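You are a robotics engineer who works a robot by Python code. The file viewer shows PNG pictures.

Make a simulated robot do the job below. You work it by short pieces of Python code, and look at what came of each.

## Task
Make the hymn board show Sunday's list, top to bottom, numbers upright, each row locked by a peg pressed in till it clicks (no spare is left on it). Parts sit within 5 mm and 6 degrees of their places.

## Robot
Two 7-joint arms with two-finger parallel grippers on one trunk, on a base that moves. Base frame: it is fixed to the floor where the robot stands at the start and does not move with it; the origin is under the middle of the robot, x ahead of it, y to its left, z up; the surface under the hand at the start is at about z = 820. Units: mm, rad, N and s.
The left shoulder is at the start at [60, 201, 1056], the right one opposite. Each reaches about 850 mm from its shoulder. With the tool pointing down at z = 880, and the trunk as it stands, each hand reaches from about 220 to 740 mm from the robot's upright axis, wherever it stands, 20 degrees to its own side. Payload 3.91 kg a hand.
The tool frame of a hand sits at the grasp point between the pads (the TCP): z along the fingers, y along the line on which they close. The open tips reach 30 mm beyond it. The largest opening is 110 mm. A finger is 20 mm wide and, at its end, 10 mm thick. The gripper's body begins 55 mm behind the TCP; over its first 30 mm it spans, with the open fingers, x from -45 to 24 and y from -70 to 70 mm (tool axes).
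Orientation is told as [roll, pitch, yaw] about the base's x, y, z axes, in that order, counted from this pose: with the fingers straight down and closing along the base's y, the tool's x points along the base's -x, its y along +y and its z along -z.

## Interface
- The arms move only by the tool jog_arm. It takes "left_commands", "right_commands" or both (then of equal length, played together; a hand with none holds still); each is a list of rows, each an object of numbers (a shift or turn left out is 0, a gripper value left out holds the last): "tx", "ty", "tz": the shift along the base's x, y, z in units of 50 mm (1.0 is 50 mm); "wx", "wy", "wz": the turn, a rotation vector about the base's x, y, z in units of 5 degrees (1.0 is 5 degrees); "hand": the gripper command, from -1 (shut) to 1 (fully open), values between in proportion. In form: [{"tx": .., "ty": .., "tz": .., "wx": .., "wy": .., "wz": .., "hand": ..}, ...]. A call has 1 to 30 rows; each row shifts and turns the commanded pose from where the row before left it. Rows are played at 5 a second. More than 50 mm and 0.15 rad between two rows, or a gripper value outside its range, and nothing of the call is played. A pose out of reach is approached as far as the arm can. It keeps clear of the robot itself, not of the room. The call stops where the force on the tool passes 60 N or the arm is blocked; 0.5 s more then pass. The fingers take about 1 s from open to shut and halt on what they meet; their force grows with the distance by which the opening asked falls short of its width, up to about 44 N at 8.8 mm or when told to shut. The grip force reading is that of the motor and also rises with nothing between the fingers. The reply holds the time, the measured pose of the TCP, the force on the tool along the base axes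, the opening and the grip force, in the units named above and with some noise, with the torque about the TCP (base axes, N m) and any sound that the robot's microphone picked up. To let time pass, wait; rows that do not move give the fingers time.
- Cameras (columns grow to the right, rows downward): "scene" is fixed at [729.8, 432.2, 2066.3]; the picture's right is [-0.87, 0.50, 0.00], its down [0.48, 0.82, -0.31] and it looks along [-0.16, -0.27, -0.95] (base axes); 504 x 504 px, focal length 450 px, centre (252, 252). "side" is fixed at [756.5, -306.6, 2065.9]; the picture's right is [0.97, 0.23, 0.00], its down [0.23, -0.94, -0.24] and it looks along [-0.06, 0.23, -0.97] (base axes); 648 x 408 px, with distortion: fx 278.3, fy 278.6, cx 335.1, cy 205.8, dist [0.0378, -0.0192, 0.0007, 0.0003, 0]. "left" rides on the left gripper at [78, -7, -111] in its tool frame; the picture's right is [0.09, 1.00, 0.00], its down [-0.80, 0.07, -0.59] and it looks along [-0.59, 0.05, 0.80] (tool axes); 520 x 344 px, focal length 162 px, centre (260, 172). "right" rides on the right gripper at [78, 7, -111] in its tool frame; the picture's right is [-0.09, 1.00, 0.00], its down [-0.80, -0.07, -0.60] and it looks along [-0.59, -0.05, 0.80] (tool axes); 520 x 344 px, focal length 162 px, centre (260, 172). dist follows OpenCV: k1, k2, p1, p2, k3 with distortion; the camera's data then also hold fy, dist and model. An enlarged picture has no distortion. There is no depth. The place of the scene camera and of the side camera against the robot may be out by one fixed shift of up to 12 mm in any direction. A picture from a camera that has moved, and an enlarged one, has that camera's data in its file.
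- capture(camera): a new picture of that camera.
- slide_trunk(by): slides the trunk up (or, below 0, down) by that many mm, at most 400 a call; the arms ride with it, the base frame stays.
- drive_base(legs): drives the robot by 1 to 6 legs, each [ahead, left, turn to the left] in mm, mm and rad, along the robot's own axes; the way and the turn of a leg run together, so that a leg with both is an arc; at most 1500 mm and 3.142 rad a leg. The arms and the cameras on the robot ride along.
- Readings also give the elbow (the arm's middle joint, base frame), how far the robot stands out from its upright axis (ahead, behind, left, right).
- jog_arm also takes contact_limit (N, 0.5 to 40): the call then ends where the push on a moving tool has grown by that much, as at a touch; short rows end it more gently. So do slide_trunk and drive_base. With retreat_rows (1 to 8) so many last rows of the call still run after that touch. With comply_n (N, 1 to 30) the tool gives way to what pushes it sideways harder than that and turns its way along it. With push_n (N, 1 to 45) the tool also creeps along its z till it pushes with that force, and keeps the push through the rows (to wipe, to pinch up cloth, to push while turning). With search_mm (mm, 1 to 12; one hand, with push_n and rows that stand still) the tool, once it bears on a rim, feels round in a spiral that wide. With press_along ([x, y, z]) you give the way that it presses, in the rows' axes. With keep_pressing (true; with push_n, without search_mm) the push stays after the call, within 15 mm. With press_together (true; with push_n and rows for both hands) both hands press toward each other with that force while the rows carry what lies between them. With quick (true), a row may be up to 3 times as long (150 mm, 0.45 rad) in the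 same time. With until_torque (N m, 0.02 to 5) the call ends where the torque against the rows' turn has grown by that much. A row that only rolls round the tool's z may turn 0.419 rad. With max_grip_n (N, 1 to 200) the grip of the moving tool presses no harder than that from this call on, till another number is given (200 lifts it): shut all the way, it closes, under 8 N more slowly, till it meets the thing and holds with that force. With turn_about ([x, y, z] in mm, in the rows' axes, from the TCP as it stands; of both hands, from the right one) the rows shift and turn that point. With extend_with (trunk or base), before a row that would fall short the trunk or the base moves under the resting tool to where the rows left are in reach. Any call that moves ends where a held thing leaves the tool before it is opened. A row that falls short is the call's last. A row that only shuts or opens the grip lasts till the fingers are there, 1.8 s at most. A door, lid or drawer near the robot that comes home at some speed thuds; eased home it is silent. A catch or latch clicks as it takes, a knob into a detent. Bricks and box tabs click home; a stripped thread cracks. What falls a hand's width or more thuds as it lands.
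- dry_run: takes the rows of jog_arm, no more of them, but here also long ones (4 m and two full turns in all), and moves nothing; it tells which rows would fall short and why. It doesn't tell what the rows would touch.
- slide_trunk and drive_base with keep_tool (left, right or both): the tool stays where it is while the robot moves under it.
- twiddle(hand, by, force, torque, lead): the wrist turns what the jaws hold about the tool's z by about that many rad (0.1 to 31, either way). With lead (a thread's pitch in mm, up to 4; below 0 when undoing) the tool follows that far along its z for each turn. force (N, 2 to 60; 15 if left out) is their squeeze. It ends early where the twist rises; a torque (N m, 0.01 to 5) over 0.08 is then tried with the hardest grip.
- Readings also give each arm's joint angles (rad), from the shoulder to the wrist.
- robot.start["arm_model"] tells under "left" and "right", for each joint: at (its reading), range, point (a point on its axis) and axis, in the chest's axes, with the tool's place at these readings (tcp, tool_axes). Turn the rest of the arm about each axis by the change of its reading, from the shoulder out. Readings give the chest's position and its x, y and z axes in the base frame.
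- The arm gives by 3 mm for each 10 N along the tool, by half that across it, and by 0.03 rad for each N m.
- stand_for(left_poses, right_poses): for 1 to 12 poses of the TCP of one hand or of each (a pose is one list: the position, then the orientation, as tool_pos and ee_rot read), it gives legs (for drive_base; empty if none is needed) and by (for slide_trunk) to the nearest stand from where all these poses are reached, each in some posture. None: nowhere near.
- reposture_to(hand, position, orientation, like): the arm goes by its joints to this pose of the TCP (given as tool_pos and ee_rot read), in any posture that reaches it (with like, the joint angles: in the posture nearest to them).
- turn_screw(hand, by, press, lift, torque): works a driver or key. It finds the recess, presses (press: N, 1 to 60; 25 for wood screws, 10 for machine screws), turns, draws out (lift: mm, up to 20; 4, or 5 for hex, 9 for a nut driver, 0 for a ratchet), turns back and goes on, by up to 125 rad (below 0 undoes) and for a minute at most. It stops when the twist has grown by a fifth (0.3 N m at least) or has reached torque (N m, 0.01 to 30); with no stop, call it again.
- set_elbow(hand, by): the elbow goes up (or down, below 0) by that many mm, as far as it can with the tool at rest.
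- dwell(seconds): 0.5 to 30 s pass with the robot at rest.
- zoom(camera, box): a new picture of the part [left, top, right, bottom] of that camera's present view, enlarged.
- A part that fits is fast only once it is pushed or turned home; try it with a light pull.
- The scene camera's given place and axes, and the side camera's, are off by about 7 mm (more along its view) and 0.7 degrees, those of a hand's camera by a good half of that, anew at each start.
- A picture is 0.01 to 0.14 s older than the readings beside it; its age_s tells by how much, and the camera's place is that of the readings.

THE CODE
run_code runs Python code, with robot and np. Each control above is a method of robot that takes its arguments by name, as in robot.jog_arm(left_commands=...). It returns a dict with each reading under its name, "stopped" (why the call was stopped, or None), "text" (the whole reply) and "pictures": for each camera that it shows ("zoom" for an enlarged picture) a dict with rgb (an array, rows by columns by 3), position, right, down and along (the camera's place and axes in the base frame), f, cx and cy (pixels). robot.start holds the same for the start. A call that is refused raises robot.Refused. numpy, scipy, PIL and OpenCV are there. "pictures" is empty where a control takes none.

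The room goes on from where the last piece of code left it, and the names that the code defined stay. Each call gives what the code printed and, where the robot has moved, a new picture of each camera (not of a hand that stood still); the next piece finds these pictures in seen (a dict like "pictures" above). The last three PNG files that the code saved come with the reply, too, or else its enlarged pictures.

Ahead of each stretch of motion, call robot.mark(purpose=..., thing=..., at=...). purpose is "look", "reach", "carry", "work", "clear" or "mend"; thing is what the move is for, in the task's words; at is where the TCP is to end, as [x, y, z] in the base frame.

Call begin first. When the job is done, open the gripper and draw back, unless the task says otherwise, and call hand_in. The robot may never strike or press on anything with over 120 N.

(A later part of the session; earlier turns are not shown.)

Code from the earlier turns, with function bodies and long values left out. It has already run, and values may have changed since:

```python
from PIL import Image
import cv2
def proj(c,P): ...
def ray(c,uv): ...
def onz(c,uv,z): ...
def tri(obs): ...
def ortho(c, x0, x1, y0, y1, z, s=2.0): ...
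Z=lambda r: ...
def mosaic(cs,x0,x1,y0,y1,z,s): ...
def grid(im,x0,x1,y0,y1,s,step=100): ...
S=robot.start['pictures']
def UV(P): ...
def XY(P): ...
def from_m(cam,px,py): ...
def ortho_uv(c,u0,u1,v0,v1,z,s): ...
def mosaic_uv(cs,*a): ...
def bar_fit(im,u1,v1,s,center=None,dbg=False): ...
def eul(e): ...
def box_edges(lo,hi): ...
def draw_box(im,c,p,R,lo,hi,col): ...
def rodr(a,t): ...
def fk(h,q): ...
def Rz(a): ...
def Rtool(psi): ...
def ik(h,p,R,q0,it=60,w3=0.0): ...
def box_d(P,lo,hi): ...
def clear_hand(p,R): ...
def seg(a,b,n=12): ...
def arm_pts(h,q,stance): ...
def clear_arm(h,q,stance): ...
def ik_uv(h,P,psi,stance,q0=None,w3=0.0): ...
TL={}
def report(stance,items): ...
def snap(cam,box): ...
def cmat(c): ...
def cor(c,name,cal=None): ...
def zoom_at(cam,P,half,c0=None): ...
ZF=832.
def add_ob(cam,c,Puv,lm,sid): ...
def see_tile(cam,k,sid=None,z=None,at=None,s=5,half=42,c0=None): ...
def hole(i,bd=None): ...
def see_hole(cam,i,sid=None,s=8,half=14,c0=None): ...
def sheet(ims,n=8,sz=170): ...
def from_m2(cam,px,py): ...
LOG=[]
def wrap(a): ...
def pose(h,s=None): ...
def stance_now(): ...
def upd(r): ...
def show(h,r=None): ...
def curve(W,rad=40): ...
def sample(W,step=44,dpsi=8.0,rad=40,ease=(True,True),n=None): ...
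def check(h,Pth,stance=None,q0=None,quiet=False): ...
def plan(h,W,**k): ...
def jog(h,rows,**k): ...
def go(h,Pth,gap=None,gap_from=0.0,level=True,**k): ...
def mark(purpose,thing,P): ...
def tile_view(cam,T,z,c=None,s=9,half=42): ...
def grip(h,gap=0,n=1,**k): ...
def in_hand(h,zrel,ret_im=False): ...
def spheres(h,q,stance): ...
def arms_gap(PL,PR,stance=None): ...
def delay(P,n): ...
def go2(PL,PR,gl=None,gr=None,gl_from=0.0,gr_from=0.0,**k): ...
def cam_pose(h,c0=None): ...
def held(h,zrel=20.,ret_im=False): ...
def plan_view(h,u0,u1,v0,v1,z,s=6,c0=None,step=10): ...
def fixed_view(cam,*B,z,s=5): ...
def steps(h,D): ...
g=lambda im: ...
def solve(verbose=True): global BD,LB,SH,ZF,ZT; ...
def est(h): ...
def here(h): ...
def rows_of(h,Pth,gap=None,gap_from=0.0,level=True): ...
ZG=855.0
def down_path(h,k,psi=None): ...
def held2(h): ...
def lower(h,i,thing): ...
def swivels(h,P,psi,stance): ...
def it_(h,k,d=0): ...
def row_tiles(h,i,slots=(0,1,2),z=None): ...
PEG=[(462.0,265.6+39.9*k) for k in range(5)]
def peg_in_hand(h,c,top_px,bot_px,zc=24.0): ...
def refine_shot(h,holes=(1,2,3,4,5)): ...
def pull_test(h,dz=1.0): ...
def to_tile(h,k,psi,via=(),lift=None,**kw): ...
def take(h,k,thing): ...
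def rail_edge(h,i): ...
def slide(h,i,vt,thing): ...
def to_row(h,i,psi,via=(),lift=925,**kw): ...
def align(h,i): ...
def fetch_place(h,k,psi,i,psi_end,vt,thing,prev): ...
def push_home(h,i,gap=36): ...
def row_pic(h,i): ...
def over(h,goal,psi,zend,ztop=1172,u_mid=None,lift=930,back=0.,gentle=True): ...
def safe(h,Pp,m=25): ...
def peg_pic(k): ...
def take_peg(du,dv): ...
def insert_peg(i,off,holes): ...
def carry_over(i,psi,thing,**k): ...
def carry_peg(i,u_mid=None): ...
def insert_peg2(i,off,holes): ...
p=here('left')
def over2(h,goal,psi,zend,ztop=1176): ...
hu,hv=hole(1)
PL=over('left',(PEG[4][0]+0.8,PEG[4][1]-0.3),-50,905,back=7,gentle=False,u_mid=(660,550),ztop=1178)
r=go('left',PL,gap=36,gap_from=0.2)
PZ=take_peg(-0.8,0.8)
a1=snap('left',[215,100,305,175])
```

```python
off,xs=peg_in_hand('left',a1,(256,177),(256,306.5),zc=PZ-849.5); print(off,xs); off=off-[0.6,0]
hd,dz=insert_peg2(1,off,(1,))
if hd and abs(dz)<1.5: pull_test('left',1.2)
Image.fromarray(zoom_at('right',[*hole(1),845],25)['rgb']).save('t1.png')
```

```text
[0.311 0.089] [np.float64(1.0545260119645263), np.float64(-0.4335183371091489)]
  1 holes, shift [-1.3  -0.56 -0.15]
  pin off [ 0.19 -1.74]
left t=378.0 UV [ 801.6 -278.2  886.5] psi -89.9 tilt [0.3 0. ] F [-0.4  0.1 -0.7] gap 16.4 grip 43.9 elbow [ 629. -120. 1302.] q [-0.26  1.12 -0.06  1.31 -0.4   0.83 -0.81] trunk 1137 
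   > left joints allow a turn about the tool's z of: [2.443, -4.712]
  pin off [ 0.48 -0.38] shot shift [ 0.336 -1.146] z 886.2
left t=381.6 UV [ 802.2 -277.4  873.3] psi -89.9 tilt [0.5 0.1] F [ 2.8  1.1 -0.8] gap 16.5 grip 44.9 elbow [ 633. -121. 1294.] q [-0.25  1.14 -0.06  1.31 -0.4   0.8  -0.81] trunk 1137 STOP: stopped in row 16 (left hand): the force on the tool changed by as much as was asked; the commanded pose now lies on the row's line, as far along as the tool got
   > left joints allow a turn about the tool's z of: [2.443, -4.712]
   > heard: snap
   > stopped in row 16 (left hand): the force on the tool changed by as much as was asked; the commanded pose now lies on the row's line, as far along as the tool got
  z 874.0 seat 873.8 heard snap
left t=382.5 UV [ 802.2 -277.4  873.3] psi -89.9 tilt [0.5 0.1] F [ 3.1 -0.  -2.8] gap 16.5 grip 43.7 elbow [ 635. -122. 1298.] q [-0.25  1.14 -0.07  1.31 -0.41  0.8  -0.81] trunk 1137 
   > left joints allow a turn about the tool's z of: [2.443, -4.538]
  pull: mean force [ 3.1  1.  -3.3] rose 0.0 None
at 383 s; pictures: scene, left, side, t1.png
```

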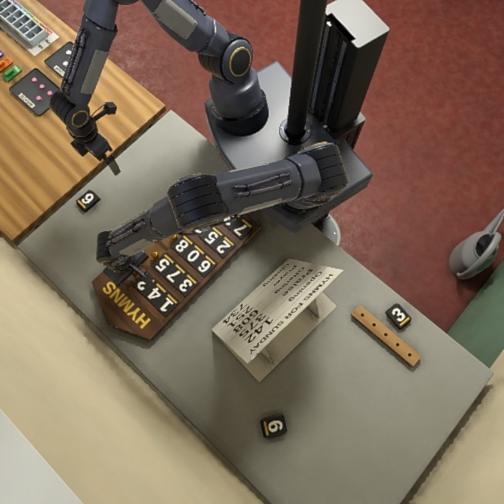

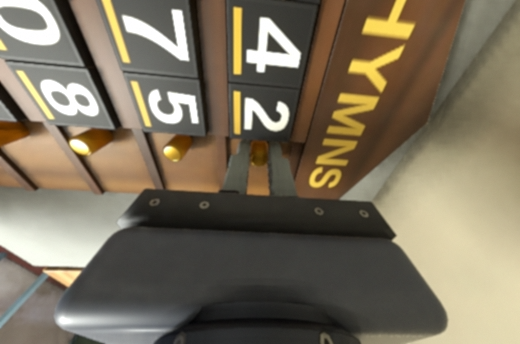

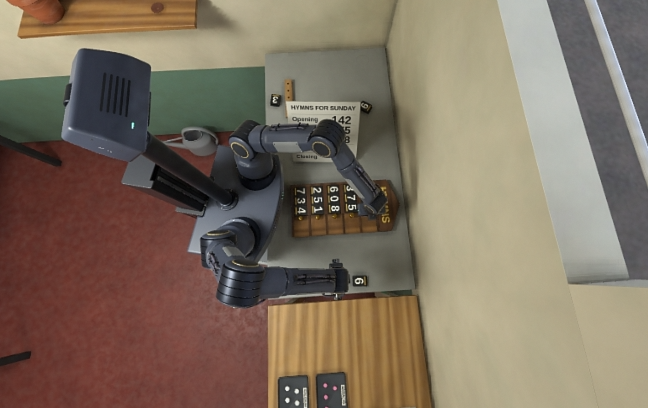

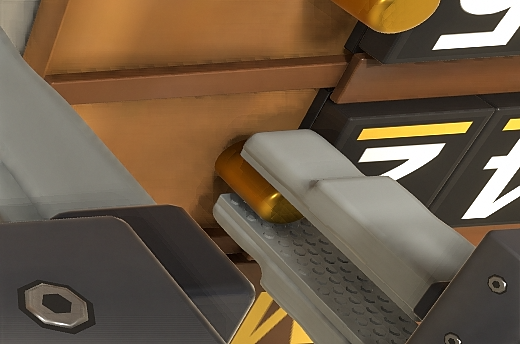

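```python
mark('clear','peg',(720,-70,1100))
r=grip('left',27)
p=here('left'); PL=plan('left',[(p[0],p[1],945,p[3]),(720,-70,1100,-90)],rad=30); safe('left',PL,40)
r=go('left',PL,gap=110,gap_from=0.3)
B=(440,900,-380,-90)
im1=plan_view('side',*B,ZF+14.5,2.2,step=50); im2=plan_view('scene',*B,ZF+14.5,2.2,step=50)
Image.fromarray(np.hstack([im1,im2])).save('final.png')
for i in range(1,6): print(i,[None if x is None else x.tolist() for x in row_tiles('side',i)])
for k in ('9r','9l','3L'): print(k,see_tile('scene',k)[0],TL[k])
now=robot.capture(camera='scene')['pictures']['scene']['rgb']
Image.fromarray(cv2.resize(np.hstack([S['scene']['rgb'],now]),None,fx=1.5,fy=1.5,interpolation=cv2.INTER_CUBIC)).save('cmp.png')
c=zoom_at('right',[650,-278,850],150); Image.fromarray(cv2.resize(c['rgb'],None,fx=2,fy=2,interpolation=cv2.INTER_CUBIC)).save('pegs.png')
print([ (round(l['t']),l['heard']) for l in LOG if l.get('heard')])
```

```text
left t=383.4 UV [ 802.1 -278.1  875.4] psi -89.8 tilt [ 0.  -0.2] F [ 0.8  0.2 -0.2] gap 27.4 grip 0.1 elbow [ 635. -122. 1295.] q [-0.24  1.14 -0.06  1.31 -0.4   0.81 -0.81] trunk 1137 
   > left joints allow a turn about the tool's z of: [2.443, -4.538]
  check left rows 10 ikerr 0.0 arm 168 (row 0) hand 102 (row 10) wall 111 q_end [-0.08  0.29 -0.07  1.79 -0.37  1.11 -1.13]
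  arms gap 184 (row 2), end 293
left t=386.0 UV [ 720.3  -69.1 1099.7] psi -89.9 tilt [0.2 0. ] F [ 0.1  0.2 -0.5] gap 109.4 grip 0.1 elbow [ 463.   51. 1442.] q [-0.08  0.28 -0.06  1.79 -0.38  1.1  -1.13] trunk 1137 
   > left joints allow a turn about the tool's z of: [1.92, -5.411]
1 [[-0.0, 0.4, -0.1, 33.0], [-0.7, -0.9, -0.1, 33.1], [-1.0, -2.0, -0.1, 32.9]]
2 [[-0.2, 0.6, -0.3, 32.9], [0.1, -0.6, -0.3, 33.2], [0.4, -1.9, -0.4, 33.2]]
3 [[0.3, 0.8, -0.2, 33.1], [-0.8, -0.5, -0.3, 33.0], [0.0, -2.1, -0.2, 32.9]]
4 [[-0.6, 0.8, -0.2, 33.3], [-0.3, -0.3, -0.2, 32.8], [-1.0, -1.9, -0.4, 32.4]]
5 [[0.0, 1.2, -0.2, 32.6], [-0.1, -0.1, -0.2, 32.9], [-0.7, -1.6, -0.0, 32.8]]
9r [ 740.642 -563.916  178.058   33.396    4.708] [ 740.557 -563.853  178.029]
9l [842.31  274.    145.188  33.488   4.639] [842.325 274.098 145.239]
3L [ 395.216  342.964 -100.678   33.542    4.69 ] [ 395.285  342.946 -100.655]
[(77, 'snap'), (200, 'snap'), (252, 'snap'), (298, 'snap'), (382, 'snap')]
at 386 s; pictures: scene, left, side, final.png, cmp.png, pegs.png
```

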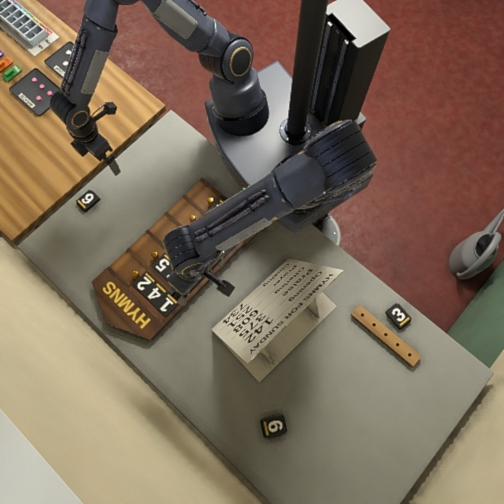

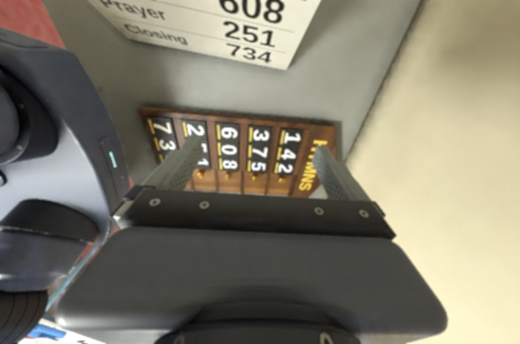

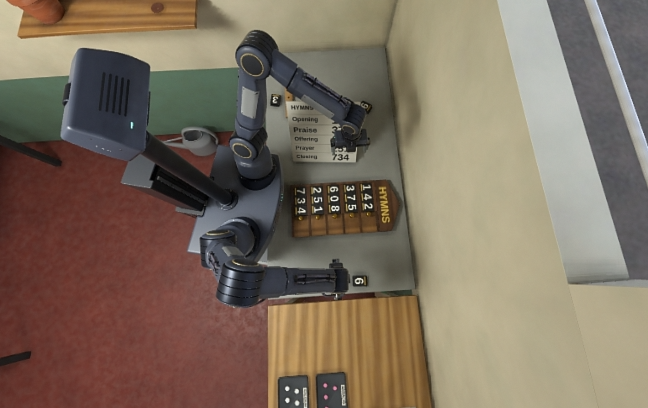

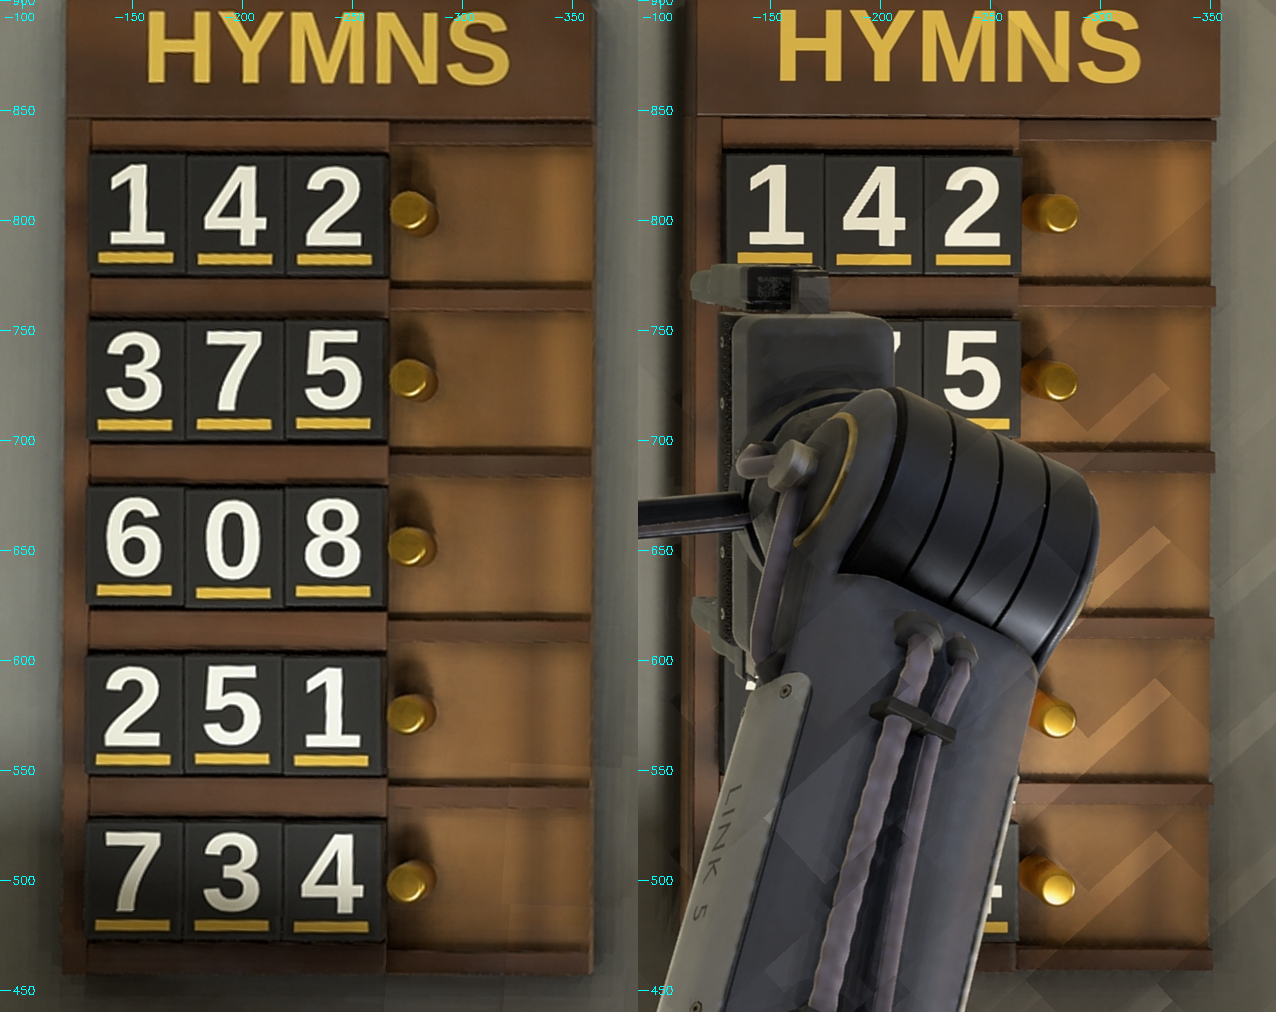

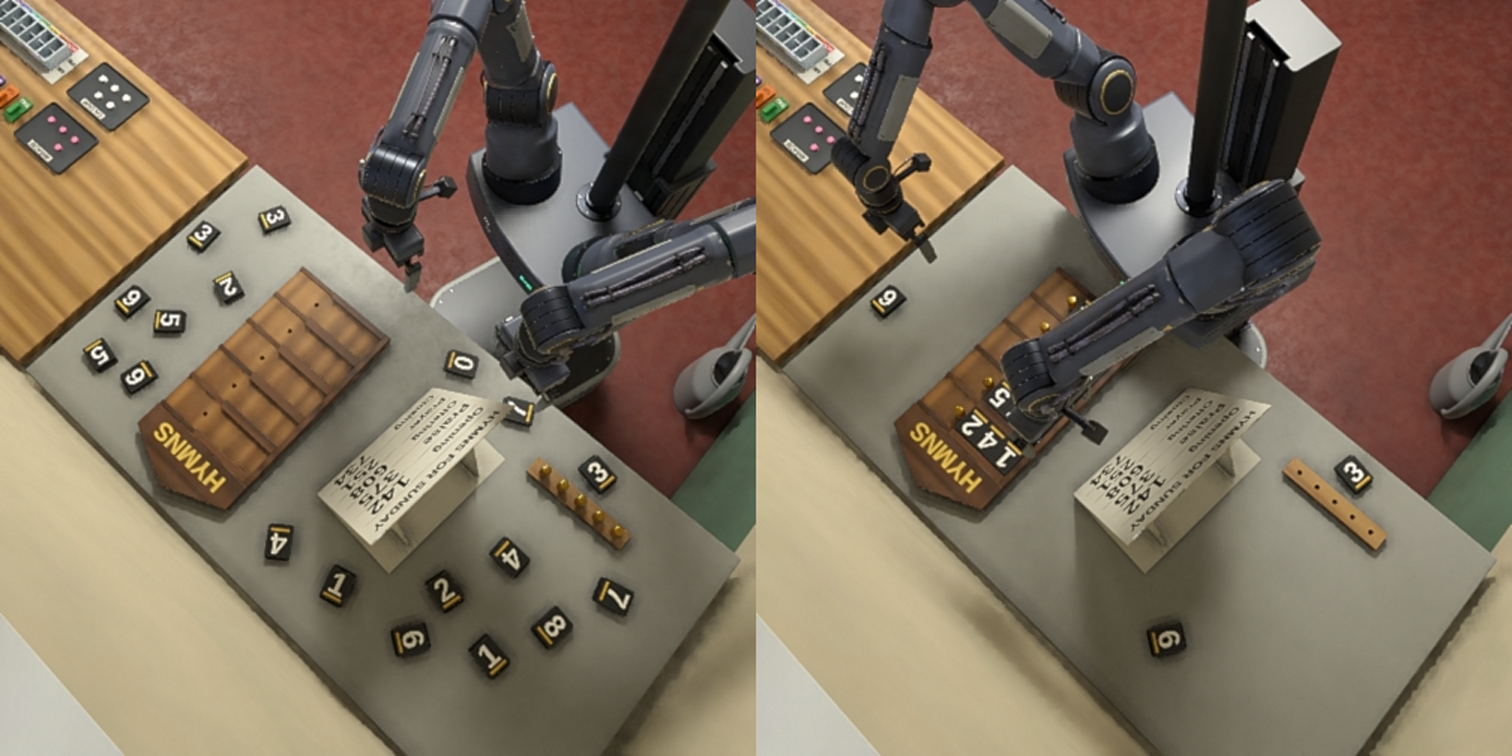

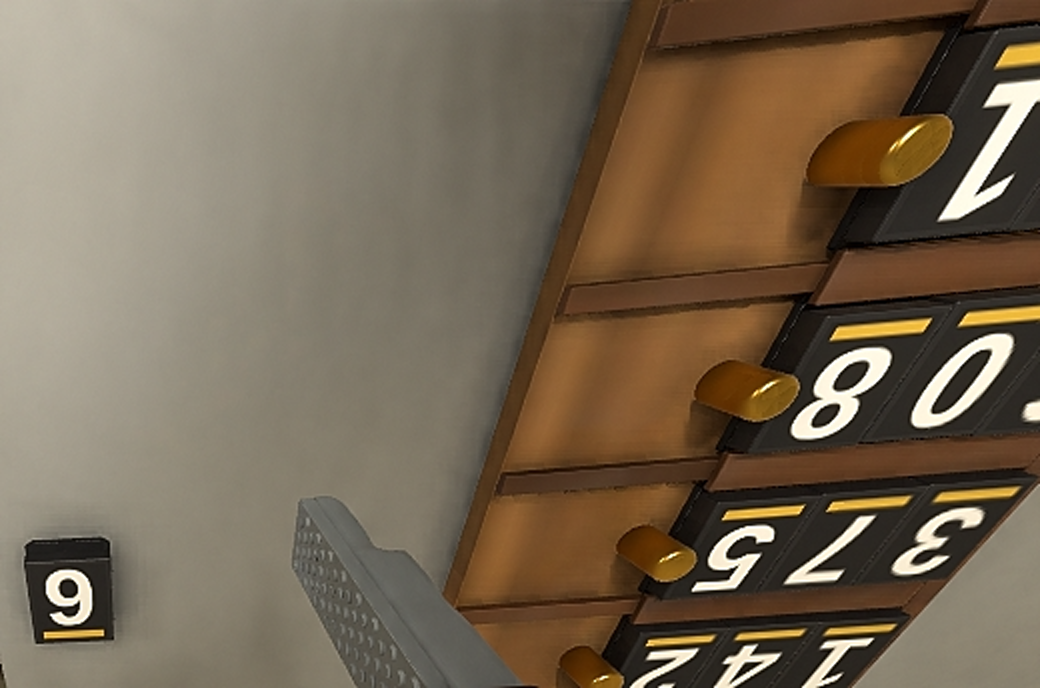

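Request:
hand_in()

```text
Handed in.
```

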